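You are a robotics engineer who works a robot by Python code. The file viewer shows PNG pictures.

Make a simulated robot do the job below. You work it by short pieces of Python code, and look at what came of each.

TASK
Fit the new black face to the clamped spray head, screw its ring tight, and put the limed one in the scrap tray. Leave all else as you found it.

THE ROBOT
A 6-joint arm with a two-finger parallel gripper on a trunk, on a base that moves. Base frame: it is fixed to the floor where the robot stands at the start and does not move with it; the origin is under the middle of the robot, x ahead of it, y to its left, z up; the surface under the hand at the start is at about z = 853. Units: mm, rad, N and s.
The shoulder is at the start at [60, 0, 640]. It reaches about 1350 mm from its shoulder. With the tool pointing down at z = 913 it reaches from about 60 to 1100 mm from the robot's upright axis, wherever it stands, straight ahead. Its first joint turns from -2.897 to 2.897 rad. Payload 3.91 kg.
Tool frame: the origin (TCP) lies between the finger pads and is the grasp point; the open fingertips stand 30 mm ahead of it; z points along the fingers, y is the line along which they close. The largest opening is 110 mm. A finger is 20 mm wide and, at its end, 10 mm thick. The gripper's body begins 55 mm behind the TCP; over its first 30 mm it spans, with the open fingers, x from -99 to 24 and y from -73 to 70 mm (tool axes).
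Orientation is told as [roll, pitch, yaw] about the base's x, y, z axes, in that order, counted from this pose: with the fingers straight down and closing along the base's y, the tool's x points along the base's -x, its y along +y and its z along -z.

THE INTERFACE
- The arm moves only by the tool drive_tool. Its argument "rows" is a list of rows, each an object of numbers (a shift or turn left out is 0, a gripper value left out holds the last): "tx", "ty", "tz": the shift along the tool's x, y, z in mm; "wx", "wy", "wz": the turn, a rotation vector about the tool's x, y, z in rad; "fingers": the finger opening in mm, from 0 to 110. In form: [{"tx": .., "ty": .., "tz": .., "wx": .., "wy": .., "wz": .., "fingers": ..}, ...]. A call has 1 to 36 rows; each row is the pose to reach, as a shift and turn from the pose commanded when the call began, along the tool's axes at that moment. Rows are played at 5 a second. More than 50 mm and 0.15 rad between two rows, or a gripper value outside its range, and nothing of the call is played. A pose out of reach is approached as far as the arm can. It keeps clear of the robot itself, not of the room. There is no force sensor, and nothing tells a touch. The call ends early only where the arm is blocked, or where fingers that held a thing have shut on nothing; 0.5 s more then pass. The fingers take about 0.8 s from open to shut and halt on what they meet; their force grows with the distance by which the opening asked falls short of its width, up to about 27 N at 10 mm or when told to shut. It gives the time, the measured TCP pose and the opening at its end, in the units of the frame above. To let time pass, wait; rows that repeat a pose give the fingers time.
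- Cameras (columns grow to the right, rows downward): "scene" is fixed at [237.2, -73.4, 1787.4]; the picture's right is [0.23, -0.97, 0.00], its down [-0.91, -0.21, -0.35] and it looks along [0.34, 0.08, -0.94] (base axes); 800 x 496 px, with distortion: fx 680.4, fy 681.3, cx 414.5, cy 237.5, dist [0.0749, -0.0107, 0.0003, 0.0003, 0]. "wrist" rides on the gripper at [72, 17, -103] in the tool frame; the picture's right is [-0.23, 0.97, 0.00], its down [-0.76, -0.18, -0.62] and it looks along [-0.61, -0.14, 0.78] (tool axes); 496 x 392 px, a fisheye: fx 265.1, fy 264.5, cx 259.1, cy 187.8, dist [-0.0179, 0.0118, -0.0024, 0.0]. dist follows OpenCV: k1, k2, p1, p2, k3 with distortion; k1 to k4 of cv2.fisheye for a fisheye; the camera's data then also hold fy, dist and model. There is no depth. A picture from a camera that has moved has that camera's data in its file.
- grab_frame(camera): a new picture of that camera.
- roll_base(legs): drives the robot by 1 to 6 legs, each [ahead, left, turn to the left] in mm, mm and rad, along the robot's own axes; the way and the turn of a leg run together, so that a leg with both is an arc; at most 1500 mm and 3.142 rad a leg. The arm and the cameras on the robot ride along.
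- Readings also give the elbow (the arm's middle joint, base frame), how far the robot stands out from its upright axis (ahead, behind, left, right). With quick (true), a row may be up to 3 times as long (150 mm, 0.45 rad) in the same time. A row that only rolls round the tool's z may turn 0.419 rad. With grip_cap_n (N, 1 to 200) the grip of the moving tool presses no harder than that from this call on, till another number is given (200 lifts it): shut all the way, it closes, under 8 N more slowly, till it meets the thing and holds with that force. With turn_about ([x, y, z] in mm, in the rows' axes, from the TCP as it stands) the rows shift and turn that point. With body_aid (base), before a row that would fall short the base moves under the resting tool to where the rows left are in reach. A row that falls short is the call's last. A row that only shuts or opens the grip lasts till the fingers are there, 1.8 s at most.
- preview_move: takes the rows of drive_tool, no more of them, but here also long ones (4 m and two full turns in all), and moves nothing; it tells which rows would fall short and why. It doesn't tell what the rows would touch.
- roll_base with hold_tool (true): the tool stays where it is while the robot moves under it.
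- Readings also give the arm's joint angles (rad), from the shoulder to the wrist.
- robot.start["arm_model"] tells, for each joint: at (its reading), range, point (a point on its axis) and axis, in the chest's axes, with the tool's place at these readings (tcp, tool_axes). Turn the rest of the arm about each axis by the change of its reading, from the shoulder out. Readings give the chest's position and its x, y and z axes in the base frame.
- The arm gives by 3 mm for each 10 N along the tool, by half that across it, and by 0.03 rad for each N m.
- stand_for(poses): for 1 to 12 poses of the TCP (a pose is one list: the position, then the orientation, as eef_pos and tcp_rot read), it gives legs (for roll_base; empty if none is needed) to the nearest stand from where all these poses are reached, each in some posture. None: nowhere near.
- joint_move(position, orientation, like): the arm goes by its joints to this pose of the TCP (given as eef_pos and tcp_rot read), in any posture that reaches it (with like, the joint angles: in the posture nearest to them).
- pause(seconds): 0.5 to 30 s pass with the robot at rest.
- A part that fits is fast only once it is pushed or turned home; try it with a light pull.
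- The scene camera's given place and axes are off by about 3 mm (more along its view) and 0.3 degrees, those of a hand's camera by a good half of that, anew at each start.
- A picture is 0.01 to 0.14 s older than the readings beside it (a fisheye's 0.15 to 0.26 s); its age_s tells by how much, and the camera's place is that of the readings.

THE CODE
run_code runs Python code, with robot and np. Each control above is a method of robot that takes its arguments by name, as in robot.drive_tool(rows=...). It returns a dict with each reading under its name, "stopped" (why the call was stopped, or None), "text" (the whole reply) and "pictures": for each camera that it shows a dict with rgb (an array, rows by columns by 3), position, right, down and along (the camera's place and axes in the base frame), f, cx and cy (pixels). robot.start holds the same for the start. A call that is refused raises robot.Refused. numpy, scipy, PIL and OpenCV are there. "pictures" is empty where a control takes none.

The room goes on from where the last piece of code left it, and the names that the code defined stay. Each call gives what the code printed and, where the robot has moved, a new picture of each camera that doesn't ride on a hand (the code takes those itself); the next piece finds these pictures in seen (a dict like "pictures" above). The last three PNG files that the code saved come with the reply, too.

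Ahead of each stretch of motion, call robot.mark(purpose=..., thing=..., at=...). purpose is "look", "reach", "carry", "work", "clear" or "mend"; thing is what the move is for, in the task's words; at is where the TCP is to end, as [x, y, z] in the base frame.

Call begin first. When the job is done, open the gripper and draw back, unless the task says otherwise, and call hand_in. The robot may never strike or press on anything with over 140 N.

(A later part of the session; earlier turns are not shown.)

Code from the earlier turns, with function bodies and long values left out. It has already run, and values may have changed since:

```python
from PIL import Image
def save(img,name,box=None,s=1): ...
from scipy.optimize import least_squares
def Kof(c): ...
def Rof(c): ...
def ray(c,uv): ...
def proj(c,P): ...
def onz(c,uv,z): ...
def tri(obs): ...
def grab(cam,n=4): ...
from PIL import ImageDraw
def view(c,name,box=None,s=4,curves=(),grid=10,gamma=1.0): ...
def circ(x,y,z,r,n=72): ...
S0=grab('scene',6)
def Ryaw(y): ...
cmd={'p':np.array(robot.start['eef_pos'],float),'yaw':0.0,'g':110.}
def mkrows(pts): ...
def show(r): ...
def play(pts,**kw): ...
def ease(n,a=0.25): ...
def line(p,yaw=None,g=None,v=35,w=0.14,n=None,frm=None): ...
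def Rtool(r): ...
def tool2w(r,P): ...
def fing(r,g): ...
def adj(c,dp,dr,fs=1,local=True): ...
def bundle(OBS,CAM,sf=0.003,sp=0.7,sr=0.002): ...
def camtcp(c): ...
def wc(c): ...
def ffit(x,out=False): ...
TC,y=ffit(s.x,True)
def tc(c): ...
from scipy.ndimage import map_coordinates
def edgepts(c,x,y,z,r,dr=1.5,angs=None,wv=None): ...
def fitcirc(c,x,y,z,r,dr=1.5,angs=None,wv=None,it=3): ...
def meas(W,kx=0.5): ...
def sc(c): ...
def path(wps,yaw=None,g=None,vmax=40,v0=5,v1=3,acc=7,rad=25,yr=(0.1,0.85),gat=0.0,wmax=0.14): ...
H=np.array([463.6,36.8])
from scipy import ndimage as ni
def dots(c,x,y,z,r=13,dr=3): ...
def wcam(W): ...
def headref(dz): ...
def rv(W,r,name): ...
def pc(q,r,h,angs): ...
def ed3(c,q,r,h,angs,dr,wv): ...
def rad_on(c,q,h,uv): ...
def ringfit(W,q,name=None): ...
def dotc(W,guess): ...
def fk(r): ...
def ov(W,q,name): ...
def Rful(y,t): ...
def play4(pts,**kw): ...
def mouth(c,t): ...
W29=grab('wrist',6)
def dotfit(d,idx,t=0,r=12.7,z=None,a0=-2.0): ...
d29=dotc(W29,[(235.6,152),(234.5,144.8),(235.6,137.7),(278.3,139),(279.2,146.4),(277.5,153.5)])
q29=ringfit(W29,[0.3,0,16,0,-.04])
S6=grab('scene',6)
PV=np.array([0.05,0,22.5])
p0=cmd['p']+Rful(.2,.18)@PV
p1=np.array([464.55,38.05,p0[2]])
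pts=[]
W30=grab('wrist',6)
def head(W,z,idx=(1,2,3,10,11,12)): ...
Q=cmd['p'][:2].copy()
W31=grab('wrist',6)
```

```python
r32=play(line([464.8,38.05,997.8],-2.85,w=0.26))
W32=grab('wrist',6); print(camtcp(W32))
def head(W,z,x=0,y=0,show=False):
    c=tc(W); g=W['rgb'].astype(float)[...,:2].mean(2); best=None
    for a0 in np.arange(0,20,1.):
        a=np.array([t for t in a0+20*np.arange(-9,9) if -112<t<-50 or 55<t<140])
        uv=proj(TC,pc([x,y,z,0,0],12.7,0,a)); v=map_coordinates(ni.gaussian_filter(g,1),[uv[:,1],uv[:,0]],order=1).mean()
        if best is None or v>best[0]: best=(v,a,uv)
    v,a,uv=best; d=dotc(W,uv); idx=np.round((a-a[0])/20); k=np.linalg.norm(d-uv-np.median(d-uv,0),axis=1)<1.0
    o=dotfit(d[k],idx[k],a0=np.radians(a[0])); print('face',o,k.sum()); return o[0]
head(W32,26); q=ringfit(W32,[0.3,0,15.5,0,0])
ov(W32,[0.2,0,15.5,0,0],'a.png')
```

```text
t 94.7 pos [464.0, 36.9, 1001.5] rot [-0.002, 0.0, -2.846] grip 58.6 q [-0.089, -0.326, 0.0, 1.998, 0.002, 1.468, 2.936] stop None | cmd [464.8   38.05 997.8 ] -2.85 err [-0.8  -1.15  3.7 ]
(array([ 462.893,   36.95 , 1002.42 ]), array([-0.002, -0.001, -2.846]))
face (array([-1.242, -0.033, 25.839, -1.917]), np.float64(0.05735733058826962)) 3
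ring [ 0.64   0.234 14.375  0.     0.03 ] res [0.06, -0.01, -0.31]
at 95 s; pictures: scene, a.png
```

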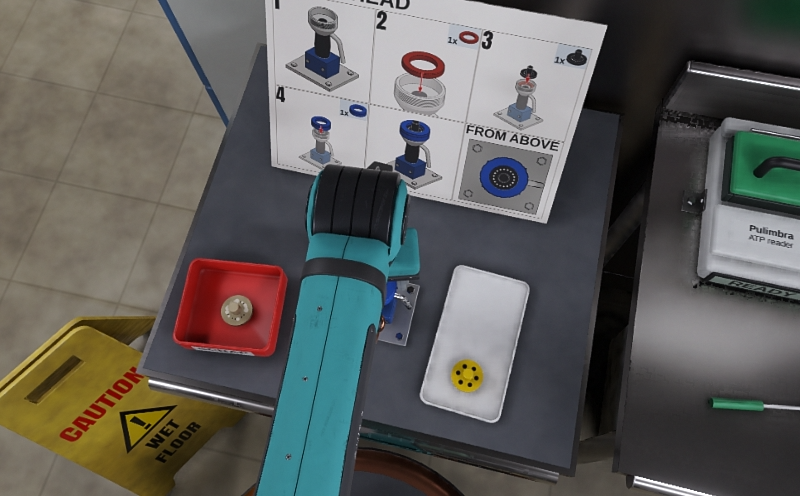

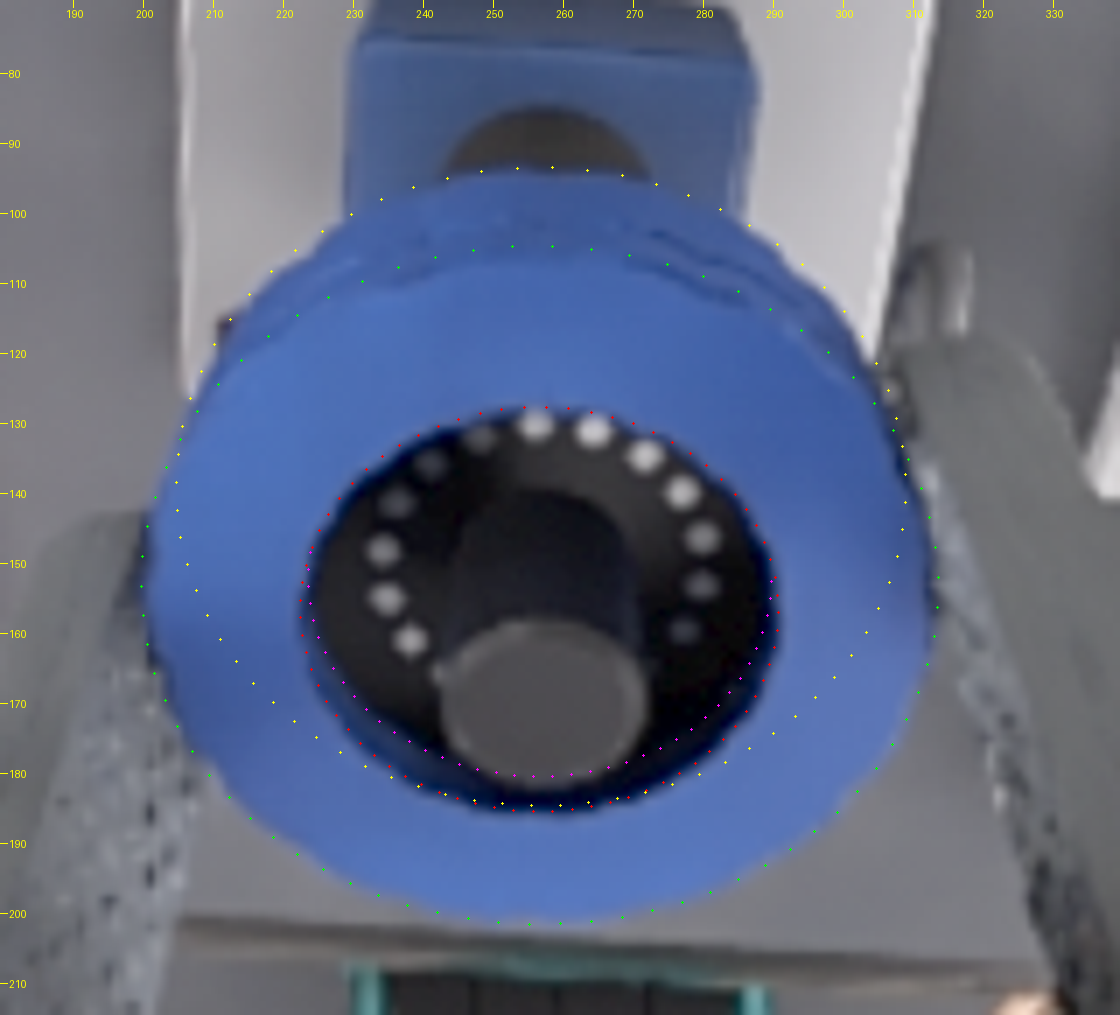

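```python
Q=np.array([464.9,38.05])
def regrip(zrel,zg,y1=3.05):
    y0=cmd['yaw']; P=np.array([*Q,zrel]); P2=np.array([*Q,zg])
    return play([(P,y0,None),(P,y0,74)]+line(P2,y1,74,w=0.4,frm=(P,y0,74))+[(P2,y1,74),(P2,y1,0)])
r33=regrip(1000.3,1000.3)
W33=grab('wrist',6); print(camtcp(W33)); head(W33,26,-1); ringfit(W33,[0.3,0,15.5,0,0])
r34=play(line([*Q,997.2],-2.85,w=0.3))
W34=grab('wrist',6); print(camtcp(W34)); head(W34,25,-1); ringfit(W34,[0.3,0,15.5,0,0])
ov(W33,[0.2,0,15.5,0,0],'a.png');ov(W34,[0.2,0,15.5,0,0],'b.png')
```

```text
t 100.5 pos [463.8, 36.8, 1001.9] rot [-0.003, -0.001, 3.049] grip 58.6 q [-0.089, -0.326, 0.0, 1.998, 0.003, 1.468, -2.96] stop None | cmd [ 464.9    38.05 1000.3 ] 3.05 err [-1.1  -1.25  1.6 ]
(array([ 463.916,   36.012, 1001.256]), array([-0.004, -0.003,  3.05 ]))
face (array([-0.75 ,  0.261, 25.802, -1.968]), np.float64(0.06680908980527889)) 4
ring [ 1.308  0.38  13.798  0.017  0.021] res [-0.15, 0.0, 0.07]
t 106.4 pos [463.3, 36.3, 999.6] rot [-0.003, 0.0, -2.856] grip 58.6 q [-0.089, -0.326, 0.0, 2.0, 0.003, 1.468, 2.944] stop None | cmd [464.9   38.05 997.2 ] -2.85 err [-1.6  -1.75  2.4 ]
(array([464.543,  36.102, 998.846]), array([-0.003, -0.004, -2.854]))
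face (array([-0.872, -0.013, 24.666, -1.927]), np.float64(0.0895877266182888)) 7
ring [ 1.708  0.313 12.714  0.009  0.045] res [-0.03, 0.02, -0.37]
at 106 s; pictures: scene, a.png, b.png
```

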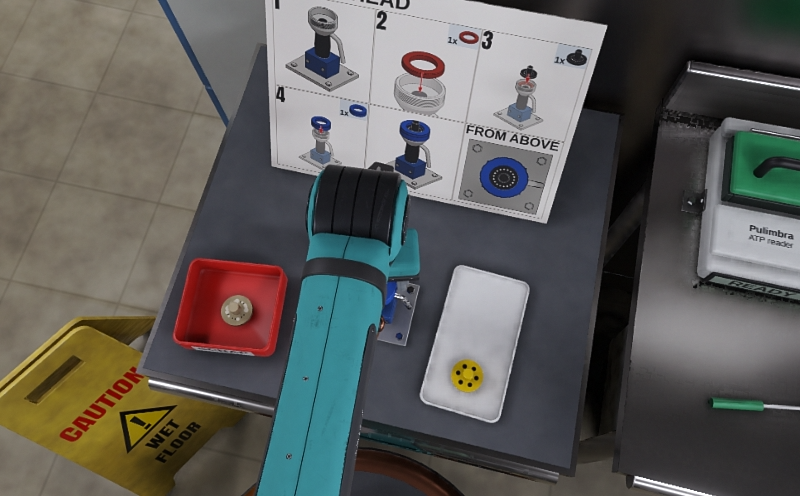

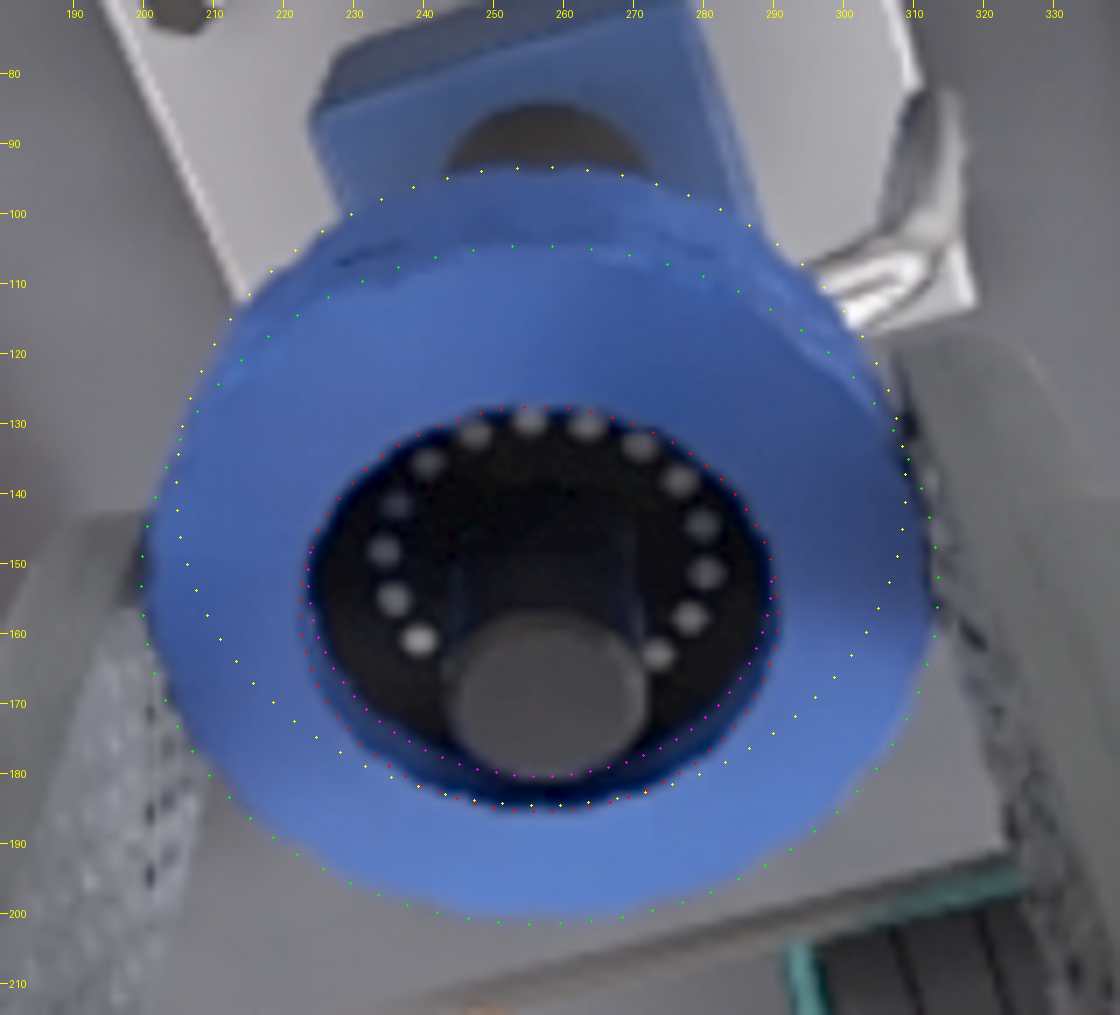

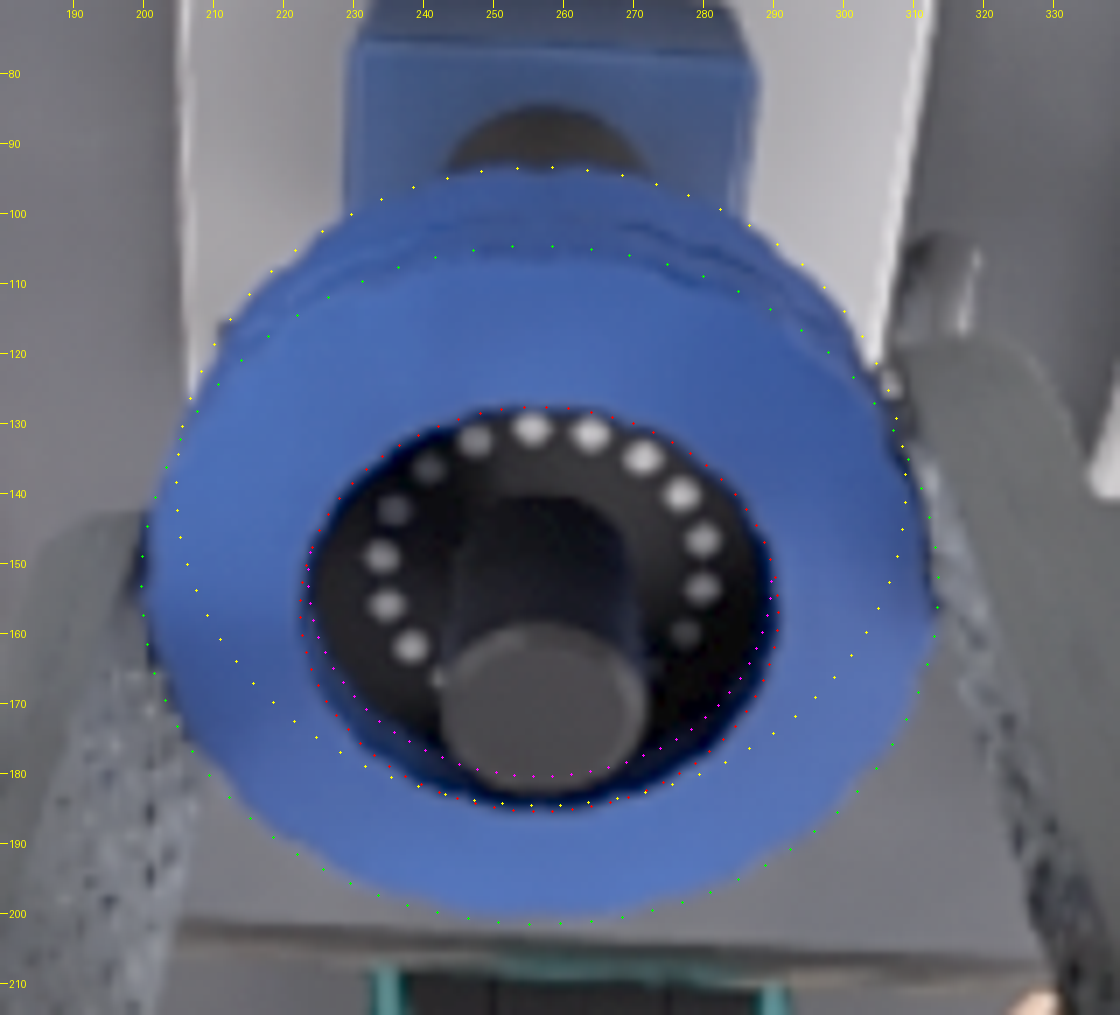

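```python
r35=regrip(998.8,998.6)
W35=grab('wrist',6); print(camtcp(W35)); head(W35,24.5,-1)
r36=play(line([*Q,996.4],-2.85,w=0.3))
W36=grab('wrist',6); print(camtcp(W36)); head(W36,23.3,-1)
ov(W35,[0.2,0,15.5,0,0],'a.png');ov(W36,[0.2,0,15.5,0,0],'b.png')
```

```text
t 112.4 pos [463.3, 36.4, 999.6] rot [-0.001, -0.001, 3.052] grip 58.5 q [-0.091, -0.326, 0.0, 2.0, 0.0, 1.468, -2.962] stop None | cmd [464.9   38.05 998.6 ] 3.05 err [-1.6  -1.65  1.  ]
(array([ 463.211,   36.763, 1000.425]), array([ 0.001, -0.003,  3.055]))
face (array([-0.951,  0.234, 24.875, -1.958]), np.float64(0.052638974445540214)) 4
t 118.2 pos [463.9, 37.0, 998.1] rot [0.0, -0.002, -2.856] grip 58.5 q [-0.091, -0.326, 0.0, 2.002, 0.0, 1.464, 2.946] stop None | cmd [464.9   38.05 996.4 ] -2.85 err [-1.   -1.05  1.7 ]
(array([463.799,  36.884, 998.71 ]), array([-0.001, -0.004, -2.856]))
face (array([-0.901, -0.043, 23.273, -1.926]), np.float64(0.0770749073948301)) 7
at 118 s; pictures: scene, a.png, b.png
```

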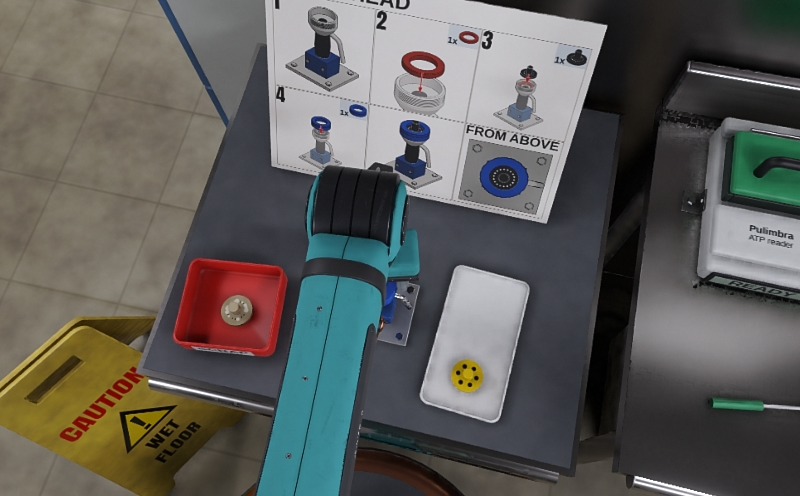

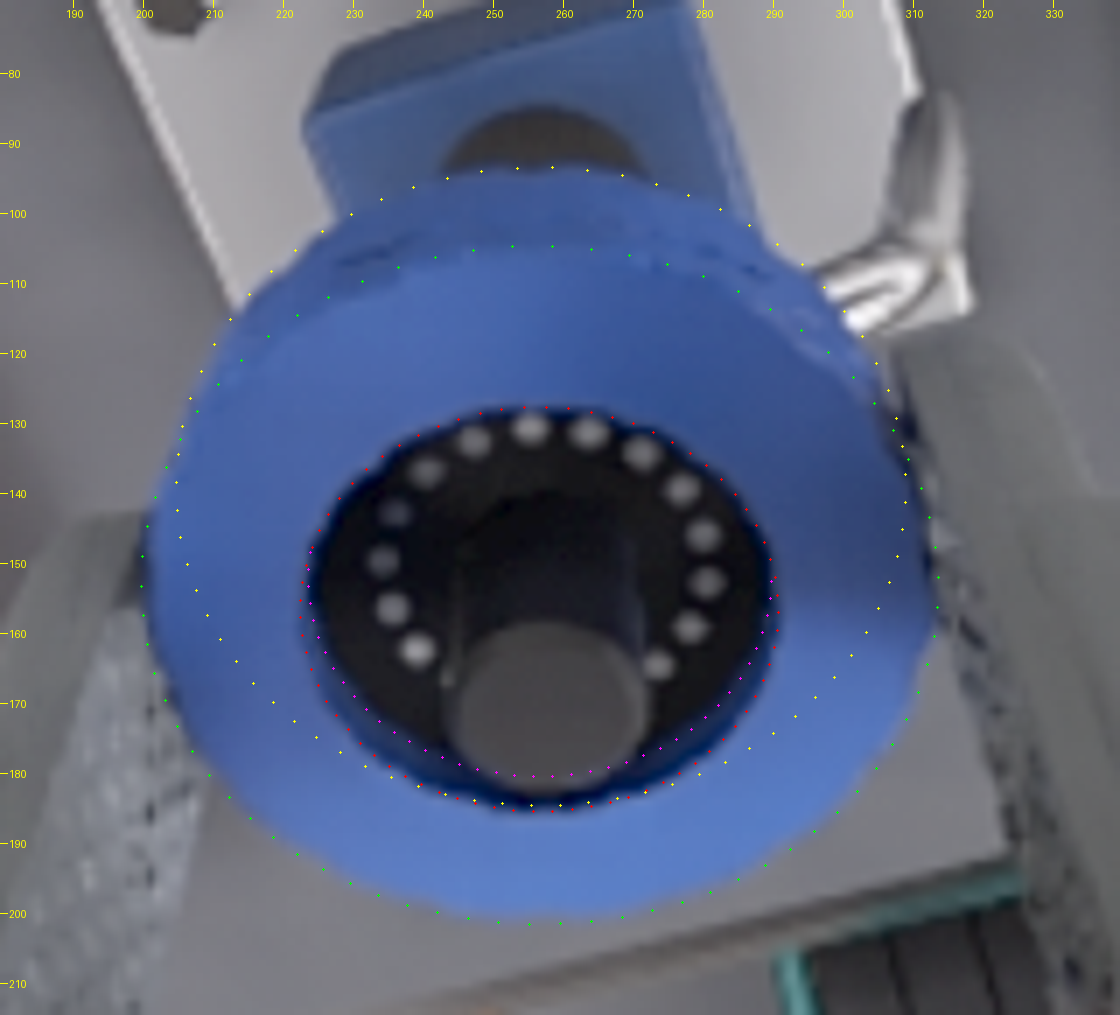

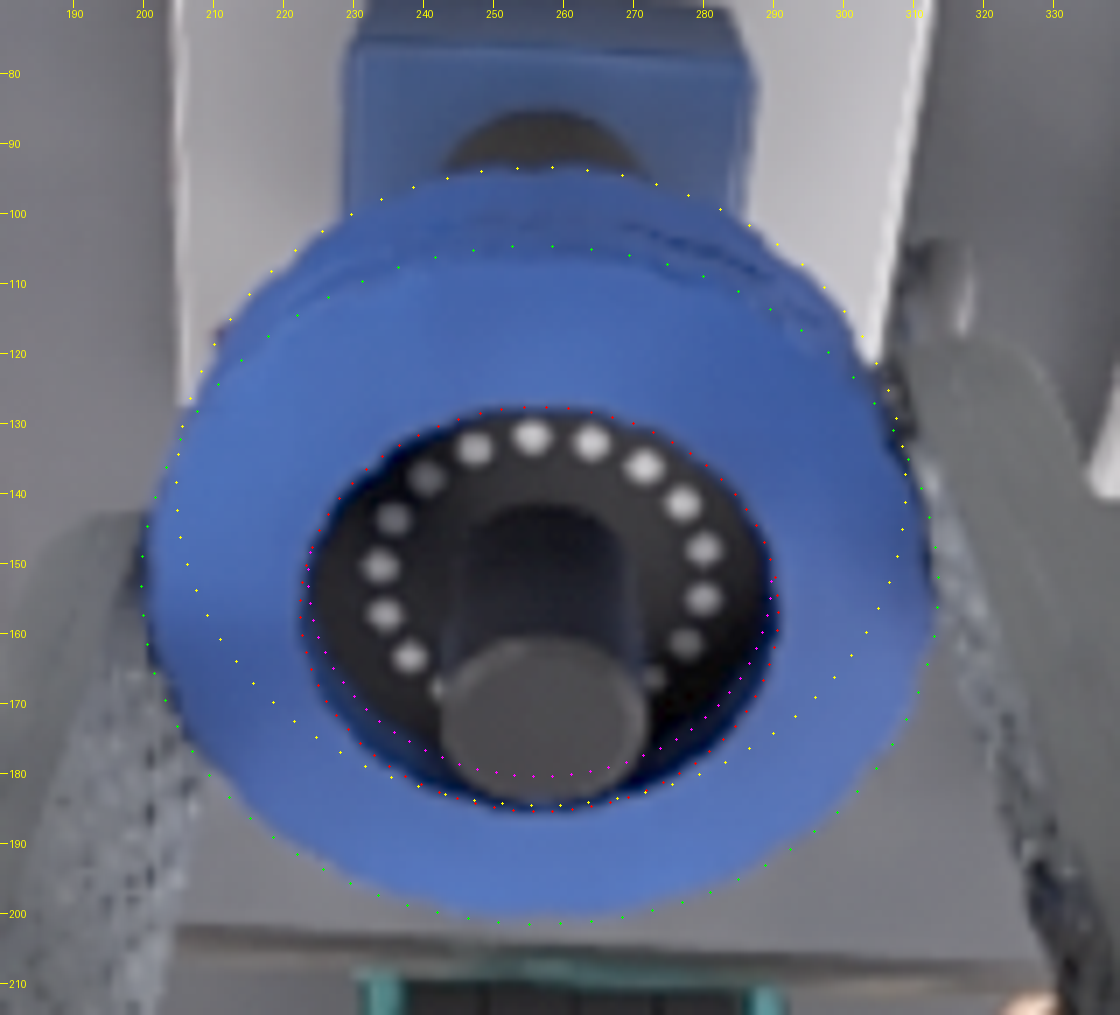

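```python
r37=regrip(997.3,997.2)
W37=grab('wrist',6); print(camtcp(W37)); head(W37,23.3,-1)
r38=play(line([*Q,996.0],-0.6,w=0.28))
W38=grab('wrist',6); print(camtcp(W38)); head(W38,22.3,0.3)
ov(W37,[0.2,0,15.5,0,0],'a.png');ov(W38,[0.2,0,15.5,0,0],'b.png')
```

```text
t 124.1 pos [463.8, 37.0, 998.2] rot [0.0, -0.002, 3.049] grip 58.5 q [-0.091, -0.326, 0.0, 2.002, 0.0, 1.466, -2.958] stop None | cmd [464.9   38.05 997.2 ] 3.05 err [-1.1  -1.05  1.  ]
(array([462.799,  36.725, 998.724]), array([ 0.002, -0.003,  3.049]))
face (array([-0.843,  0.221, 23.385, -1.961]), np.float64(0.08064087457728811)) 8
t 128.1 pos [462.9, 37.3, 997.1] rot [0.0, -0.001, -0.605] grip 58.5 q [-0.093, -0.326, 0.0, 2.005, -0.002, 1.461, 0.698] stop None | cmd [464.9   38.05 996.  ] -0.6 err [-2.   -0.75  1.1 ]
(array([464.322,  36.997, 997.621]), array([ 0.   , -0.003, -0.605]))
face (array([ 0.164, -0.771, 22.56 , -1.763]), np.float64(0.0950076660122062)) 8
at 128 s; pictures: scene, a.png, b.png
```

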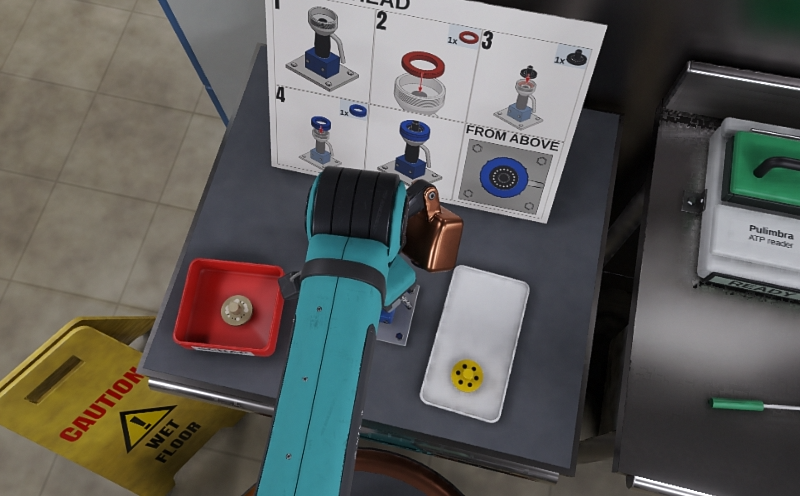

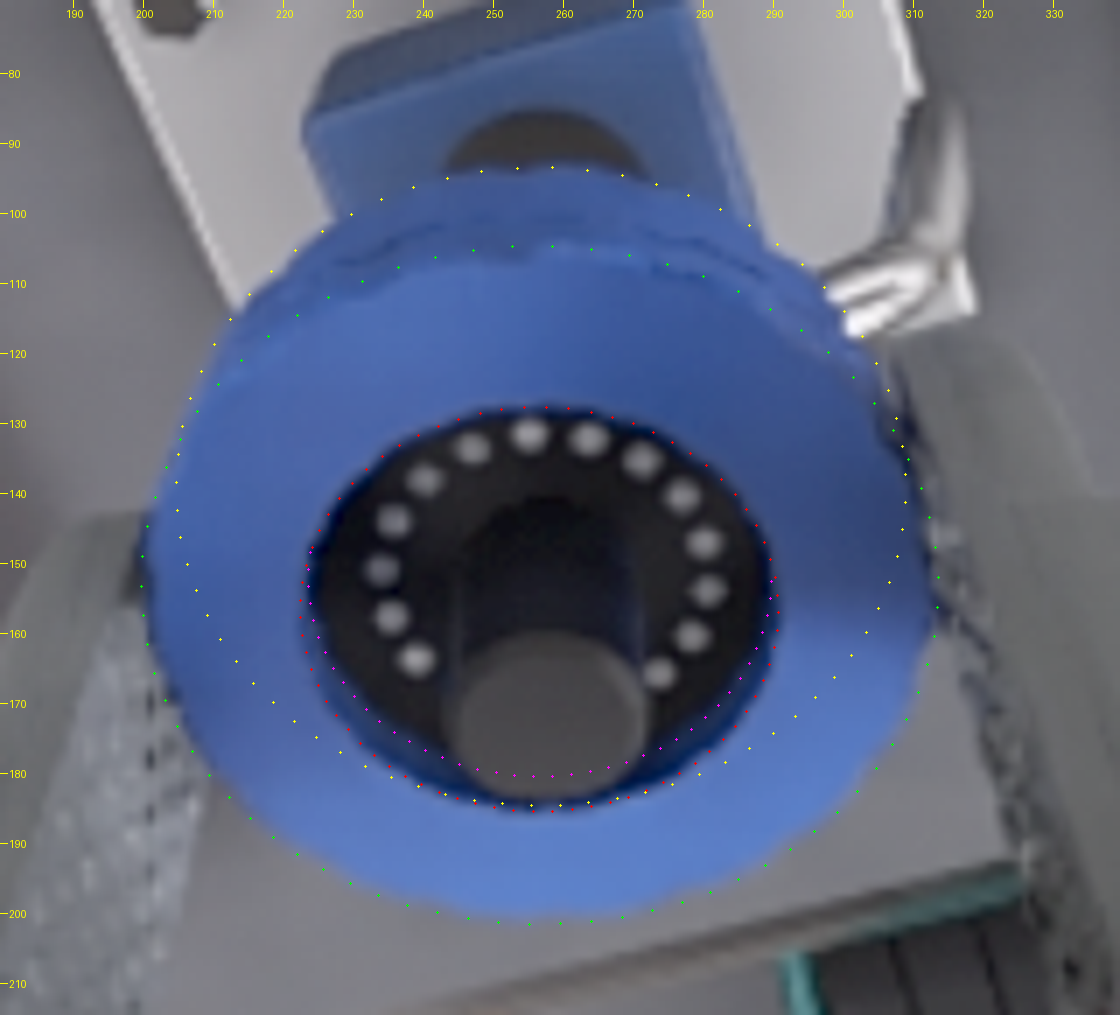

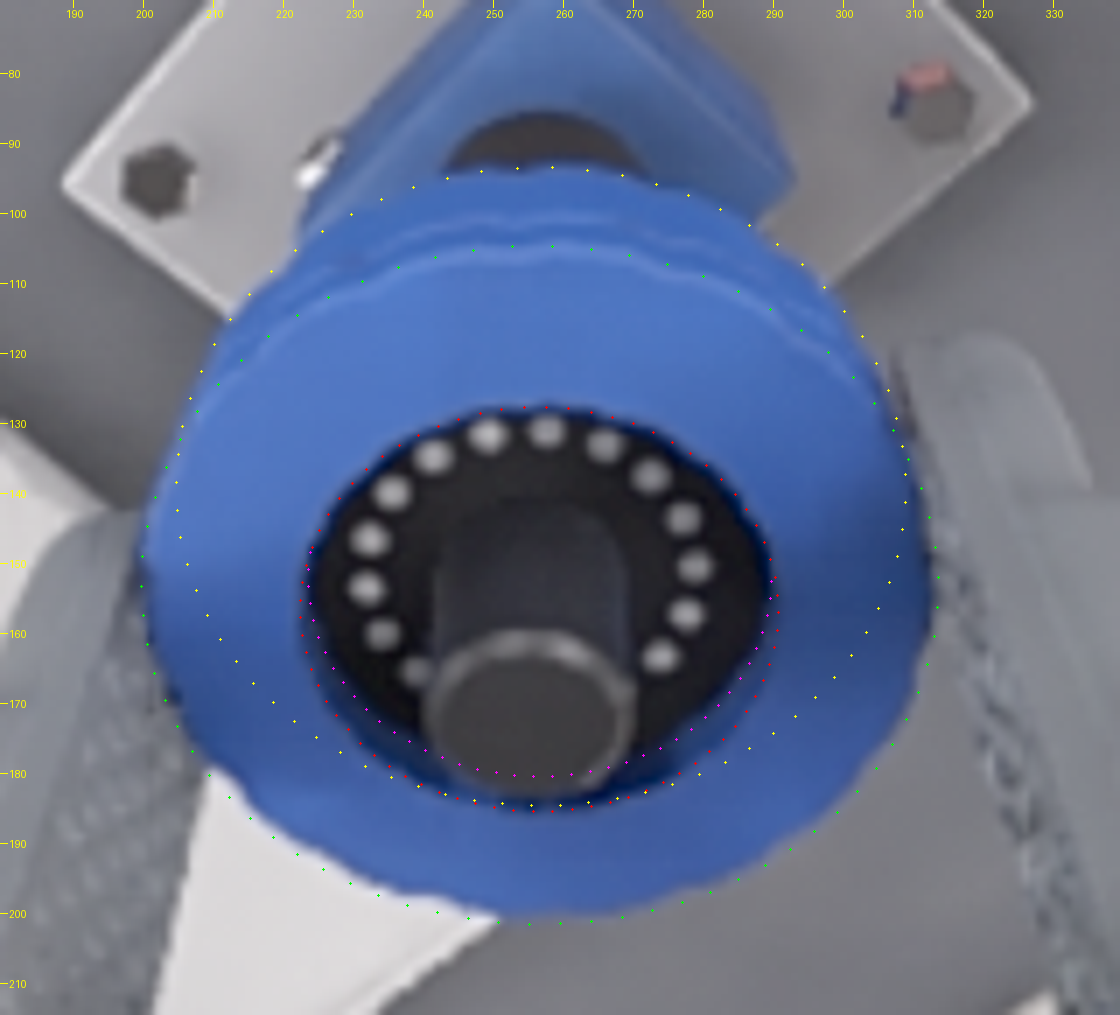

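```python
WS=[]
for y in(-1.35,-1.9,-2.4,-2.85):
    r=play(line([*Q,cmd['p'][2]-0.13],y,n=4))
    W=grab('wrist',6); WS.append(W); e=camtcp(W)[1][2]; head(W,22.2,-0.5)
    lag=(r['tcp_rot'][2]+e)/2-y; print('lag',lag)
    if lag>0.006 or r['stopped'] or abs(r['grip_width']-58.5)>0.3: break
ov(W,[0.2,0,15.5,0,0],'a.png')
```

```text
t 129.4 pos [462.8, 37.2, 996.6] rot [0.001, -0.003, -1.332] grip 58.9 q [-0.093, -0.326, 0.0, 2.005, -0.002, 1.461, 1.424] stop None | cmd [464.9   38.05 995.87] -1.35 err [-2.1  -0.85  0.73]
face (array([-0.531, -0.886, 22.22 , -1.791]), np.float64(0.06885070091418174)) 8
lag 0.01852346092653523
at 129 s; pictures: scene, a.png
```

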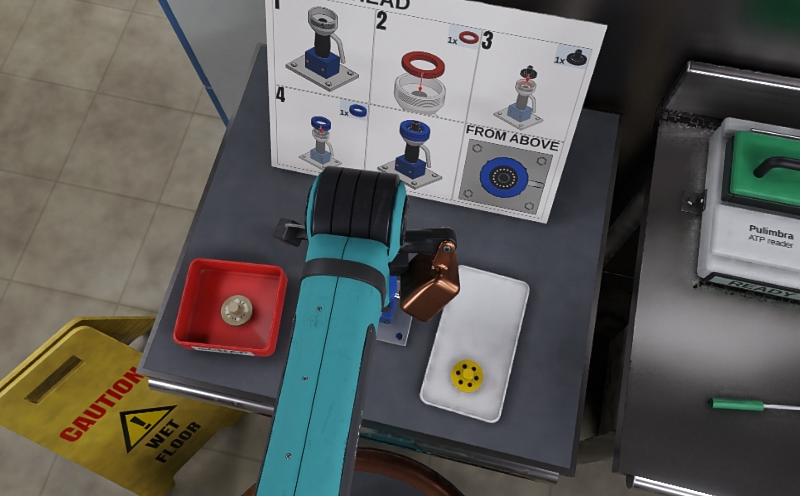

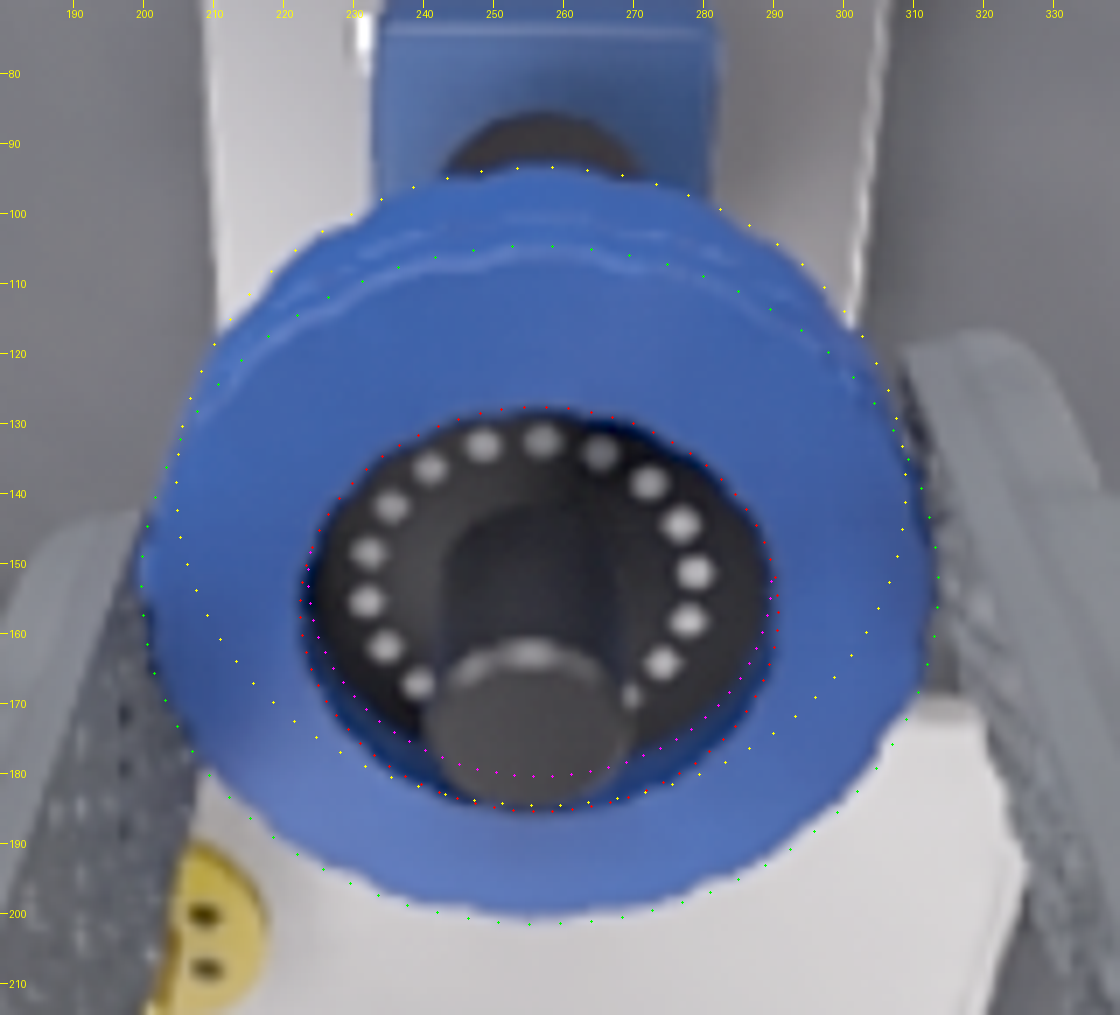

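```python
W39=WS[0]
import matplotlib; matplotlib.use('Agg')
```

```text
Traceback (most recent call last):
  File "code47", line 3, in <module>
    import matplotlib; matplotlib.use('Agg')
    ^^^^^^^^^^^^^^^^^
ModuleNotFoundError: No module named 'matplotlib'
at 129 s; pictures: none, as the robot has not moved
```

```python
W39=WS[0]
def knurl(W,z,N=None):
    c=tc(W); q=np.array([0.2,0,z,0,0]); a=np.r_[125:262:1.]
    e=ed3(c,q,29.5,0,a,1.6,[-1,-.3,1]); r=rad_on(c,q,0,e)
    t=np.radians(a); out=[]
    for n in ([N] if N else range(10,41)):
        M=np.c_[np.ones(len(t)),np.cos(t),np.sin(t),np.cos(2*t),np.sin(2*t),np.cos(n*t),np.sin(n*t)]
        k=np.linalg.lstsq(M,r,rcond=None)[0]; out.append((round(np.hypot(k[-2],k[-1]),3),n,round(np.arctan2(k[-1],k[-2])/n,3)))
    return [tuple(map(float,o)) for o in sorted(out)[::-1][:3]]
for n,z in[(3,17),(4,17),(5,17),(7,15.5),(8,15.5),(13,15.5),(14,15.5),(15,21.5),(26,17),(31,15.5),(32,15.5),(35,15.5),(36,15.5),(37,15.5),(38,15.5),(39,15.5)]:
    print(n,knurl(globals()['W%d'%n],z))
```

```text
3 [(0.026, 16.0, 0.126), (0.026, 13.0, 0.073), (0.025, 19.0, 0.163)]
4 [(0.074, 12.0, -0.135), (0.072, 15.0, -0.052), (0.066, 18.0, 0.005)]
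5 [(0.0, 40.0, -0.008), (0.0, 39.0, -0.03), (0.0, 38.0, 0.061)]
7 [(0.074, 25.0, 0.122), (0.073, 28.0, -0.09), (0.073, 27.0, -0.025)]
8 [(0.052, 25.0, 0.115), (0.051, 28.0, -0.098), (0.051, 27.0, -0.032)]
13 [(0.071, 38.0, -0.021), (0.068, 32.0, -0.08), (0.068, 19.0, 0.137)]
14 [(0.0, 40.0, -0.008), (0.0, 39.0, -0.03), (0.0, 38.0, 0.061)]
15 [(0.0, 40.0, -0.008), (0.0, 39.0, -0.03), (0.0, 38.0, 0.061)]
26 [(0.043, 35.0, -0.025), (0.042, 38.0, -0.001), (0.042, 37.0, 0.049)]
31 [(0.087, 30.0, 0.039), (0.086, 27.0, 0.014), (0.085, 33.0, 0.059)]
32 [(0.2, 19.0, 0.113), (0.191, 13.0, 0.047), (0.185, 25.0, -0.102)]
35 [(0.053, 17.0, 0.107), (0.053, 14.0, 0.076), (0.053, 11.0, 0.029)]
36 [(0.297, 10.0, 0.184), (0.253, 11.0, -0.096), (0.25, 18.0, -0.131)]
37 [(0.096, 31.0, 0.096), (0.094, 30.0, -0.02), (0.081, 26.0, -0.014)]
38 [(0.325, 15.0, -0.203), (0.284, 18.0, -0.172), (0.264, 14.0, -0.031)]
39 [(0.168, 29.0, -0.101), (0.168, 26.0, 0.102), (0.166, 37.0, 0.018)]
at 129 s; pictures: none, as the robot has not moved
```

```python
def strip(W,z):
    a=np.arange(-60,90,.125); rs=np.linspace(38,26,110); q=[0.2,0,z,0,0]
    rows=[]
    for r in rs:
        uv=proj(TC,pc(q,r,0,a)); rows.append(np.stack([map_coordinates(W['rgb'][...,k].astype(float),[uv[:,1],uv[:,0]],order=1) for k in range(3)],1))
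    im=np.array(rows); g=im[...,0]*.6+im[...,1]*.4; m=np.median(g[60:]); return np.clip(110+(g-m)*5,0,255).astype(np.uint8)
def strips(L,name):
    im=Image.fromarray(np.vstack([strip(globals()['W%d'%n],z) for n,z in L])).convert('RGB'); d=ImageDraw.Draw(im)
    for i,(n,z) in enumerate(L):
        d.text((3,110*i+95),str(n),fill='yellow')
        for x in range(0,1200,80): d.line([(x,110*i+100),(x,110*i+110)],fill='red')
    im.save(name)
strips([(3,17),(4,17),(5,17),(14,15.5),(27,17),(31,15.5),(37,15.5),(38,15.5),(39,15.5)],'a.png')
```

```text
at 129 s; pictures: a.png
```

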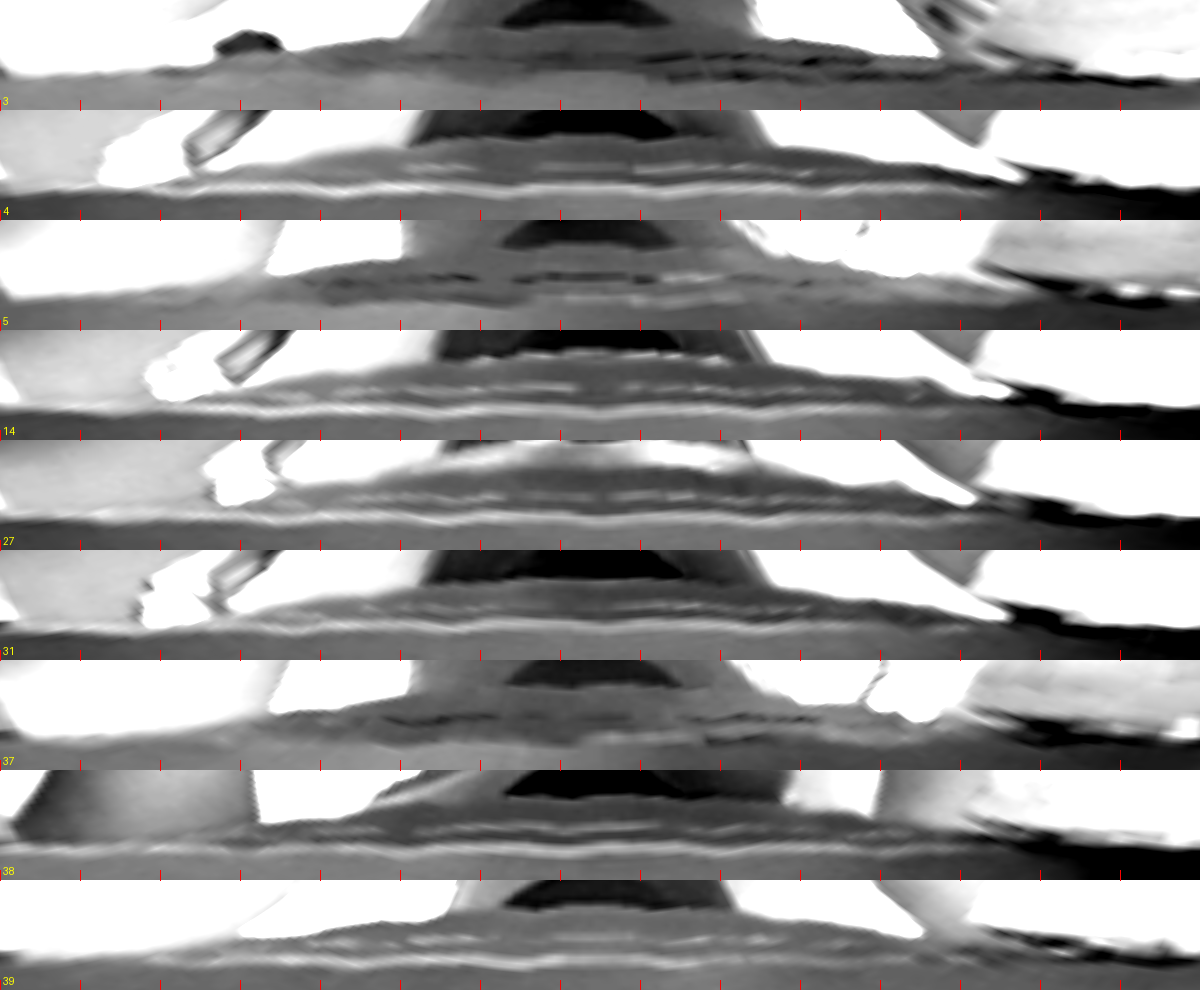

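```python
r40=play(line(cmd['p'],-1.61,n=3))
W40=grab('wrist',6); print(camtcp(W40)); head(W40,22.2,-.6,-.7)
def kphase(W,z=15.5):
    a=np.arange(-25,50,.5); rs=np.linspace(28.2,30.8,53); q=[0.2,0,z,0,0]; g=W['rgb'][...,0].astype(float)
    im=np.array([map_coordinates(g,proj(TC,pc(q,r,0,a))[:,::-1].T,order=3) for r in rs]); w=np.maximum(im-(im.max(0)+im.min(0))/2,0)
    r=(w*rs[:,None]).sum(0)/w.sum(0); t=np.radians(a)
    k=np.linalg.lstsq(np.c_[t*0+1,t,t*t,np.cos(18*t),np.sin(18*t)],r,rcond=None)[0]; return np.hypot(k[3],k[4]),np.degrees(np.arctan2(k[4],k[3])/18)
for W in(W38,W39,W40):
    amp,ph=kphase(W); y=np.degrees(camtcp(W)[1][2]); print(amp,ph,y,'ring angle in the room mod 20:',(y-ph)%20)
strips([(38,15.5),(39,15.5),(40,15.5)],'a.png')
```

```text
t 130.4 pos [463.4, 36.6, 997.5] rot [0.0, -0.001, -1.585] grip 58.3 q [-0.094, -0.326, 0.0, 2.005, -0.002, 1.463, 1.679] stop None | cmd [464.9   38.05 995.87] -1.61 err [-1.5  -1.45  1.63]
(array([463.865,  36.735, 997.592]), array([-0.   , -0.004, -1.585]))
face (array([-1.038, -0.68 , 21.756, -1.696]), np.float64(0.06820706533646008)) 7
0.23015804019326552 0.3848893921565689 -34.6607891494101 ring angle in the room mod 20: 4.954321458433334
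0.24204157950190738 -5.162977680655785 -76.25799410776472 ring angle in the room mod 20: 8.90498357289107
0.02160459410316402 -8.550918587726816 -90.7993384013763 ring angle in the room mod 20: 17.75158018635051
at 130 s; pictures: scene, a.png
```

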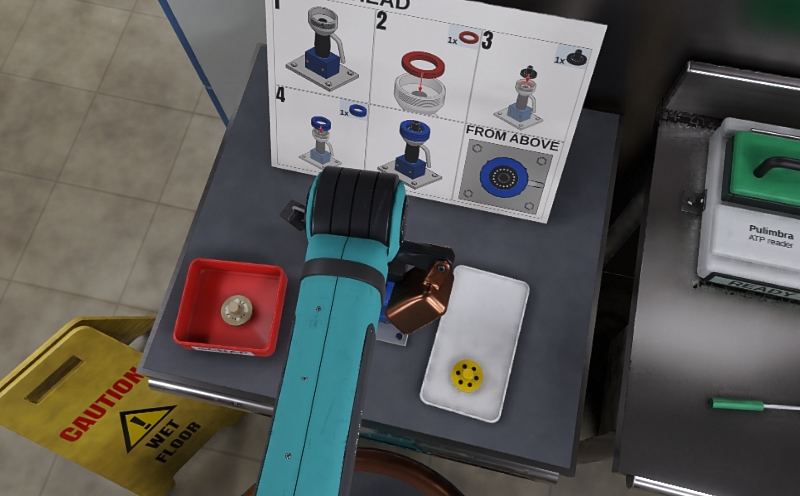

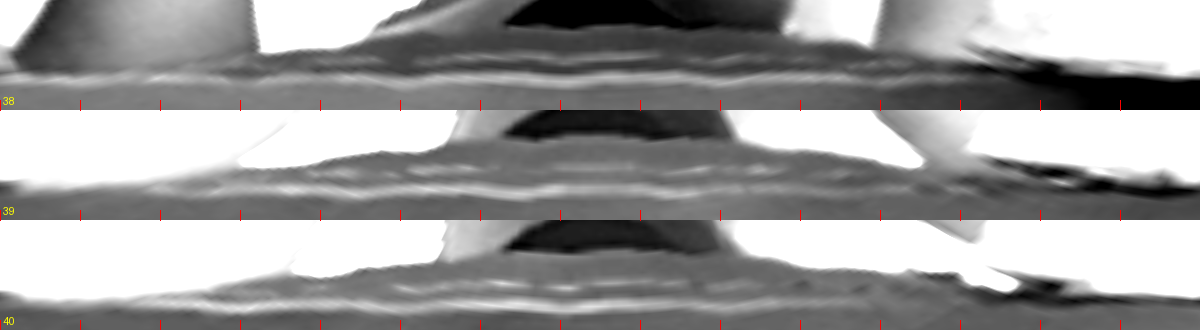

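```python
robot.mark(purpose='clear',thing='ring',at=[480,160,1110])
pts=[(cmd['p'].copy(),-1.59,None),(cmd['p'].copy(),-1.59,80)]+[(p,-1.59,g) for p,y,g in path([[*Q,1090],[481,161,1110]],rad=[45],g=110,v0=8,v1=6)]
r41=play(pts)
S7=grab('scene',6); W41=grab('wrist',6)
view(sc(S7),'a.png',(335,250,425,325),9,[circ(*H,982,29.5),circ(*H,982,17.6),circ(*H,965.3,29.7,36)],gamma=.7)
view(W41,'b.png',None,2.5,grid=0)
for S in(S0,S7): print(fitcirc(sc(S),*H,982,29.5,2.5,angs=np.r_[-60:90:3],wv=[1,0,-1]))
Image.fromarray(np.vstack([S0['rgb'],S7['rgb']])).save('c.png')
```

```text
t 133.7 pos [478.6, 160.8, 1110.8] rot [-0.003, -0.002, -1.588] grip 109.8 q [-0.368, -0.239, 0.0, 1.728, -0.002, 1.653, 1.957] stop None | cmd [ 481.  161. 1110.] -1.59 err [-2.4 -0.2  0.8]
[463.408  36.857  29.604   0.119]
[463.433  36.84   29.586   0.106]
at 134 s; pictures: scene, a.png, b.png, c.png
```

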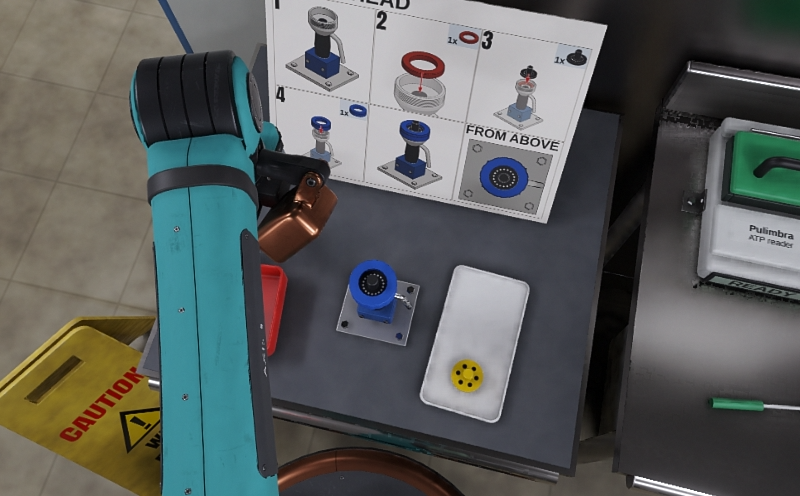

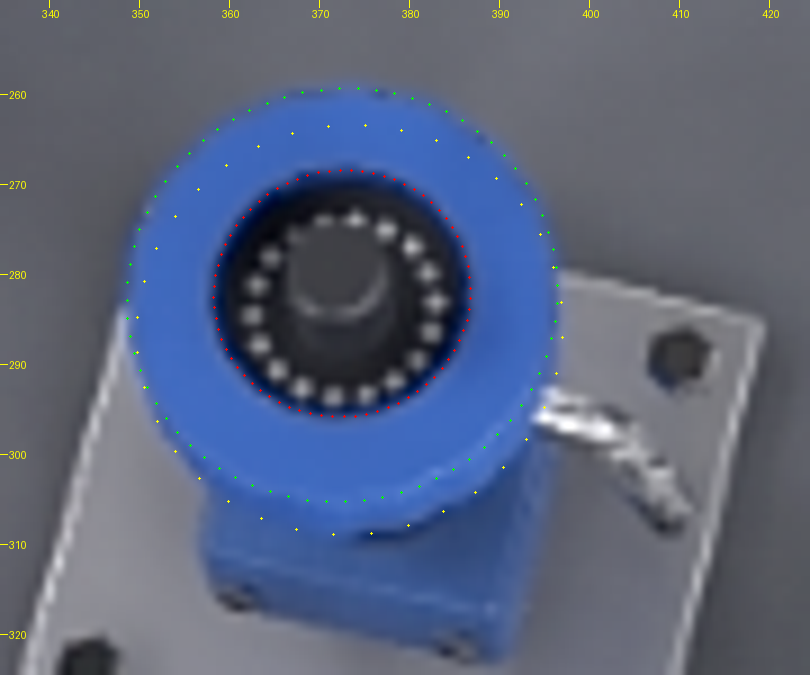

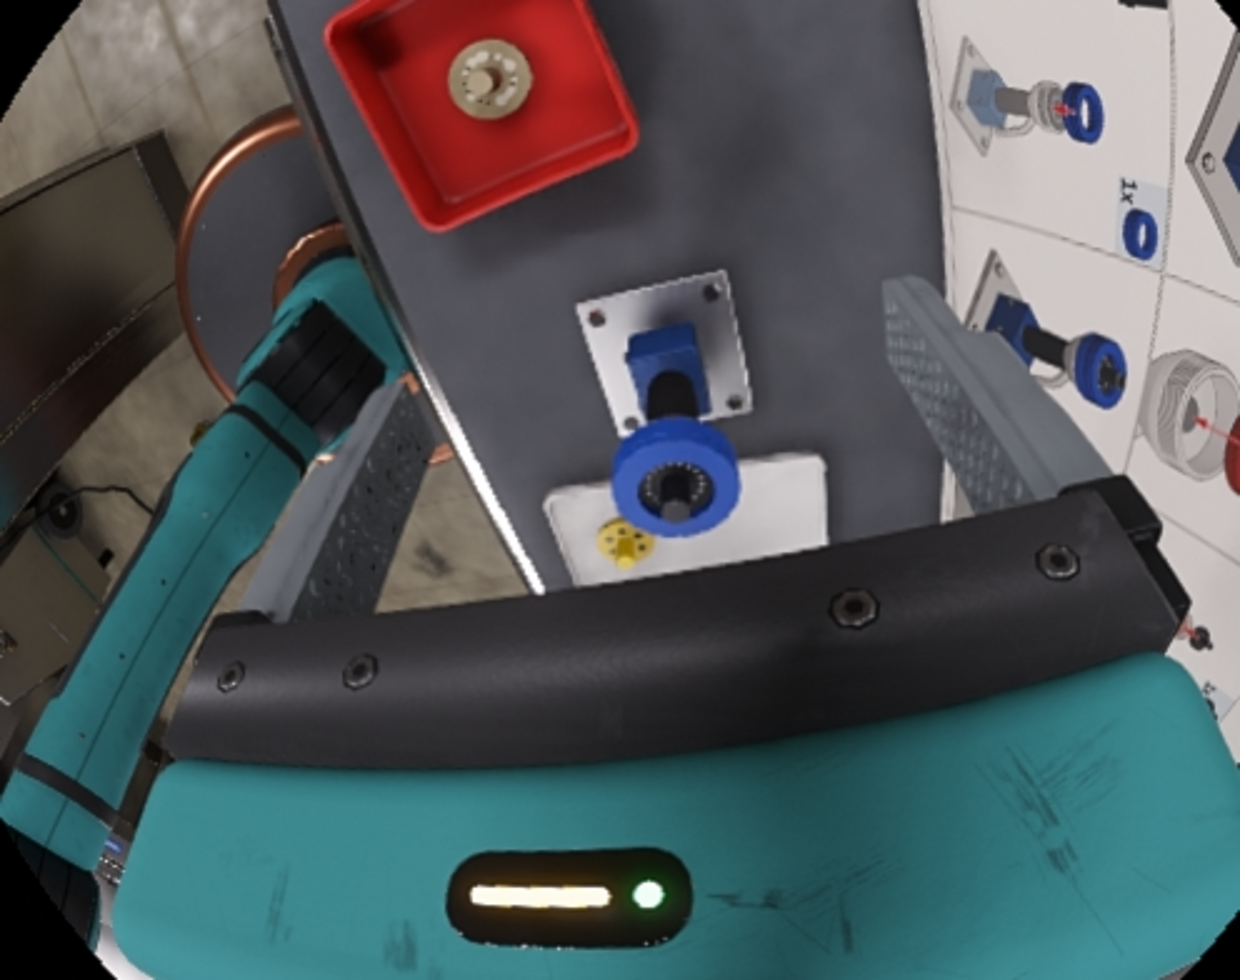

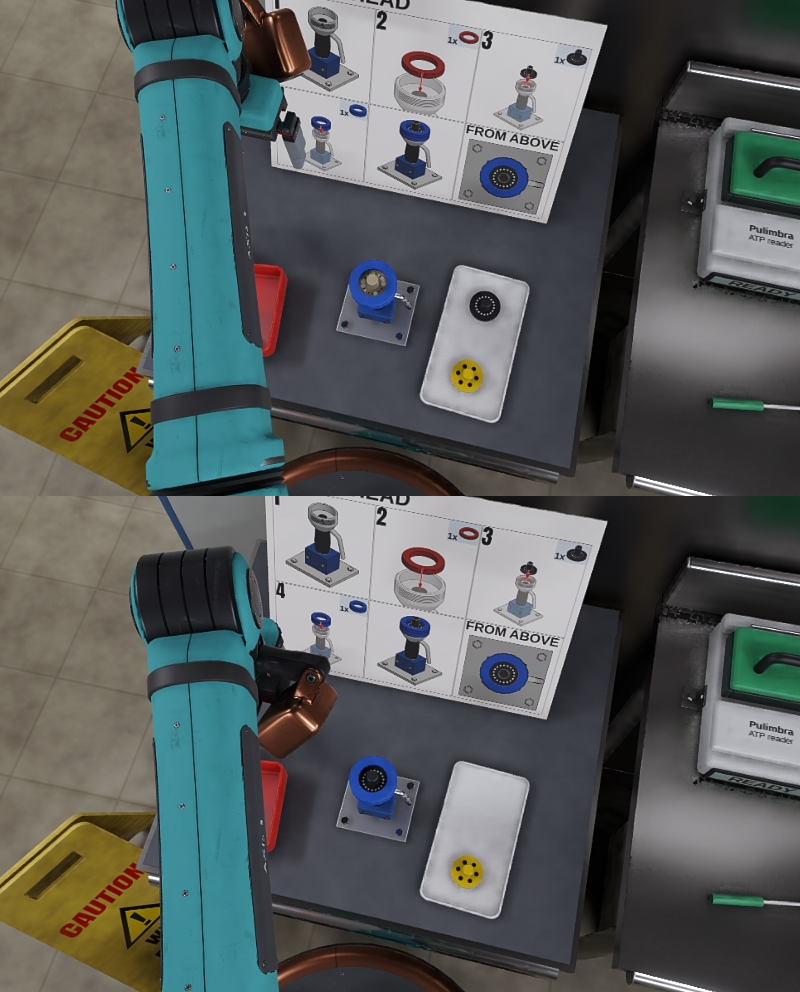

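Request:
hand_in()

```text
Handed in.
```

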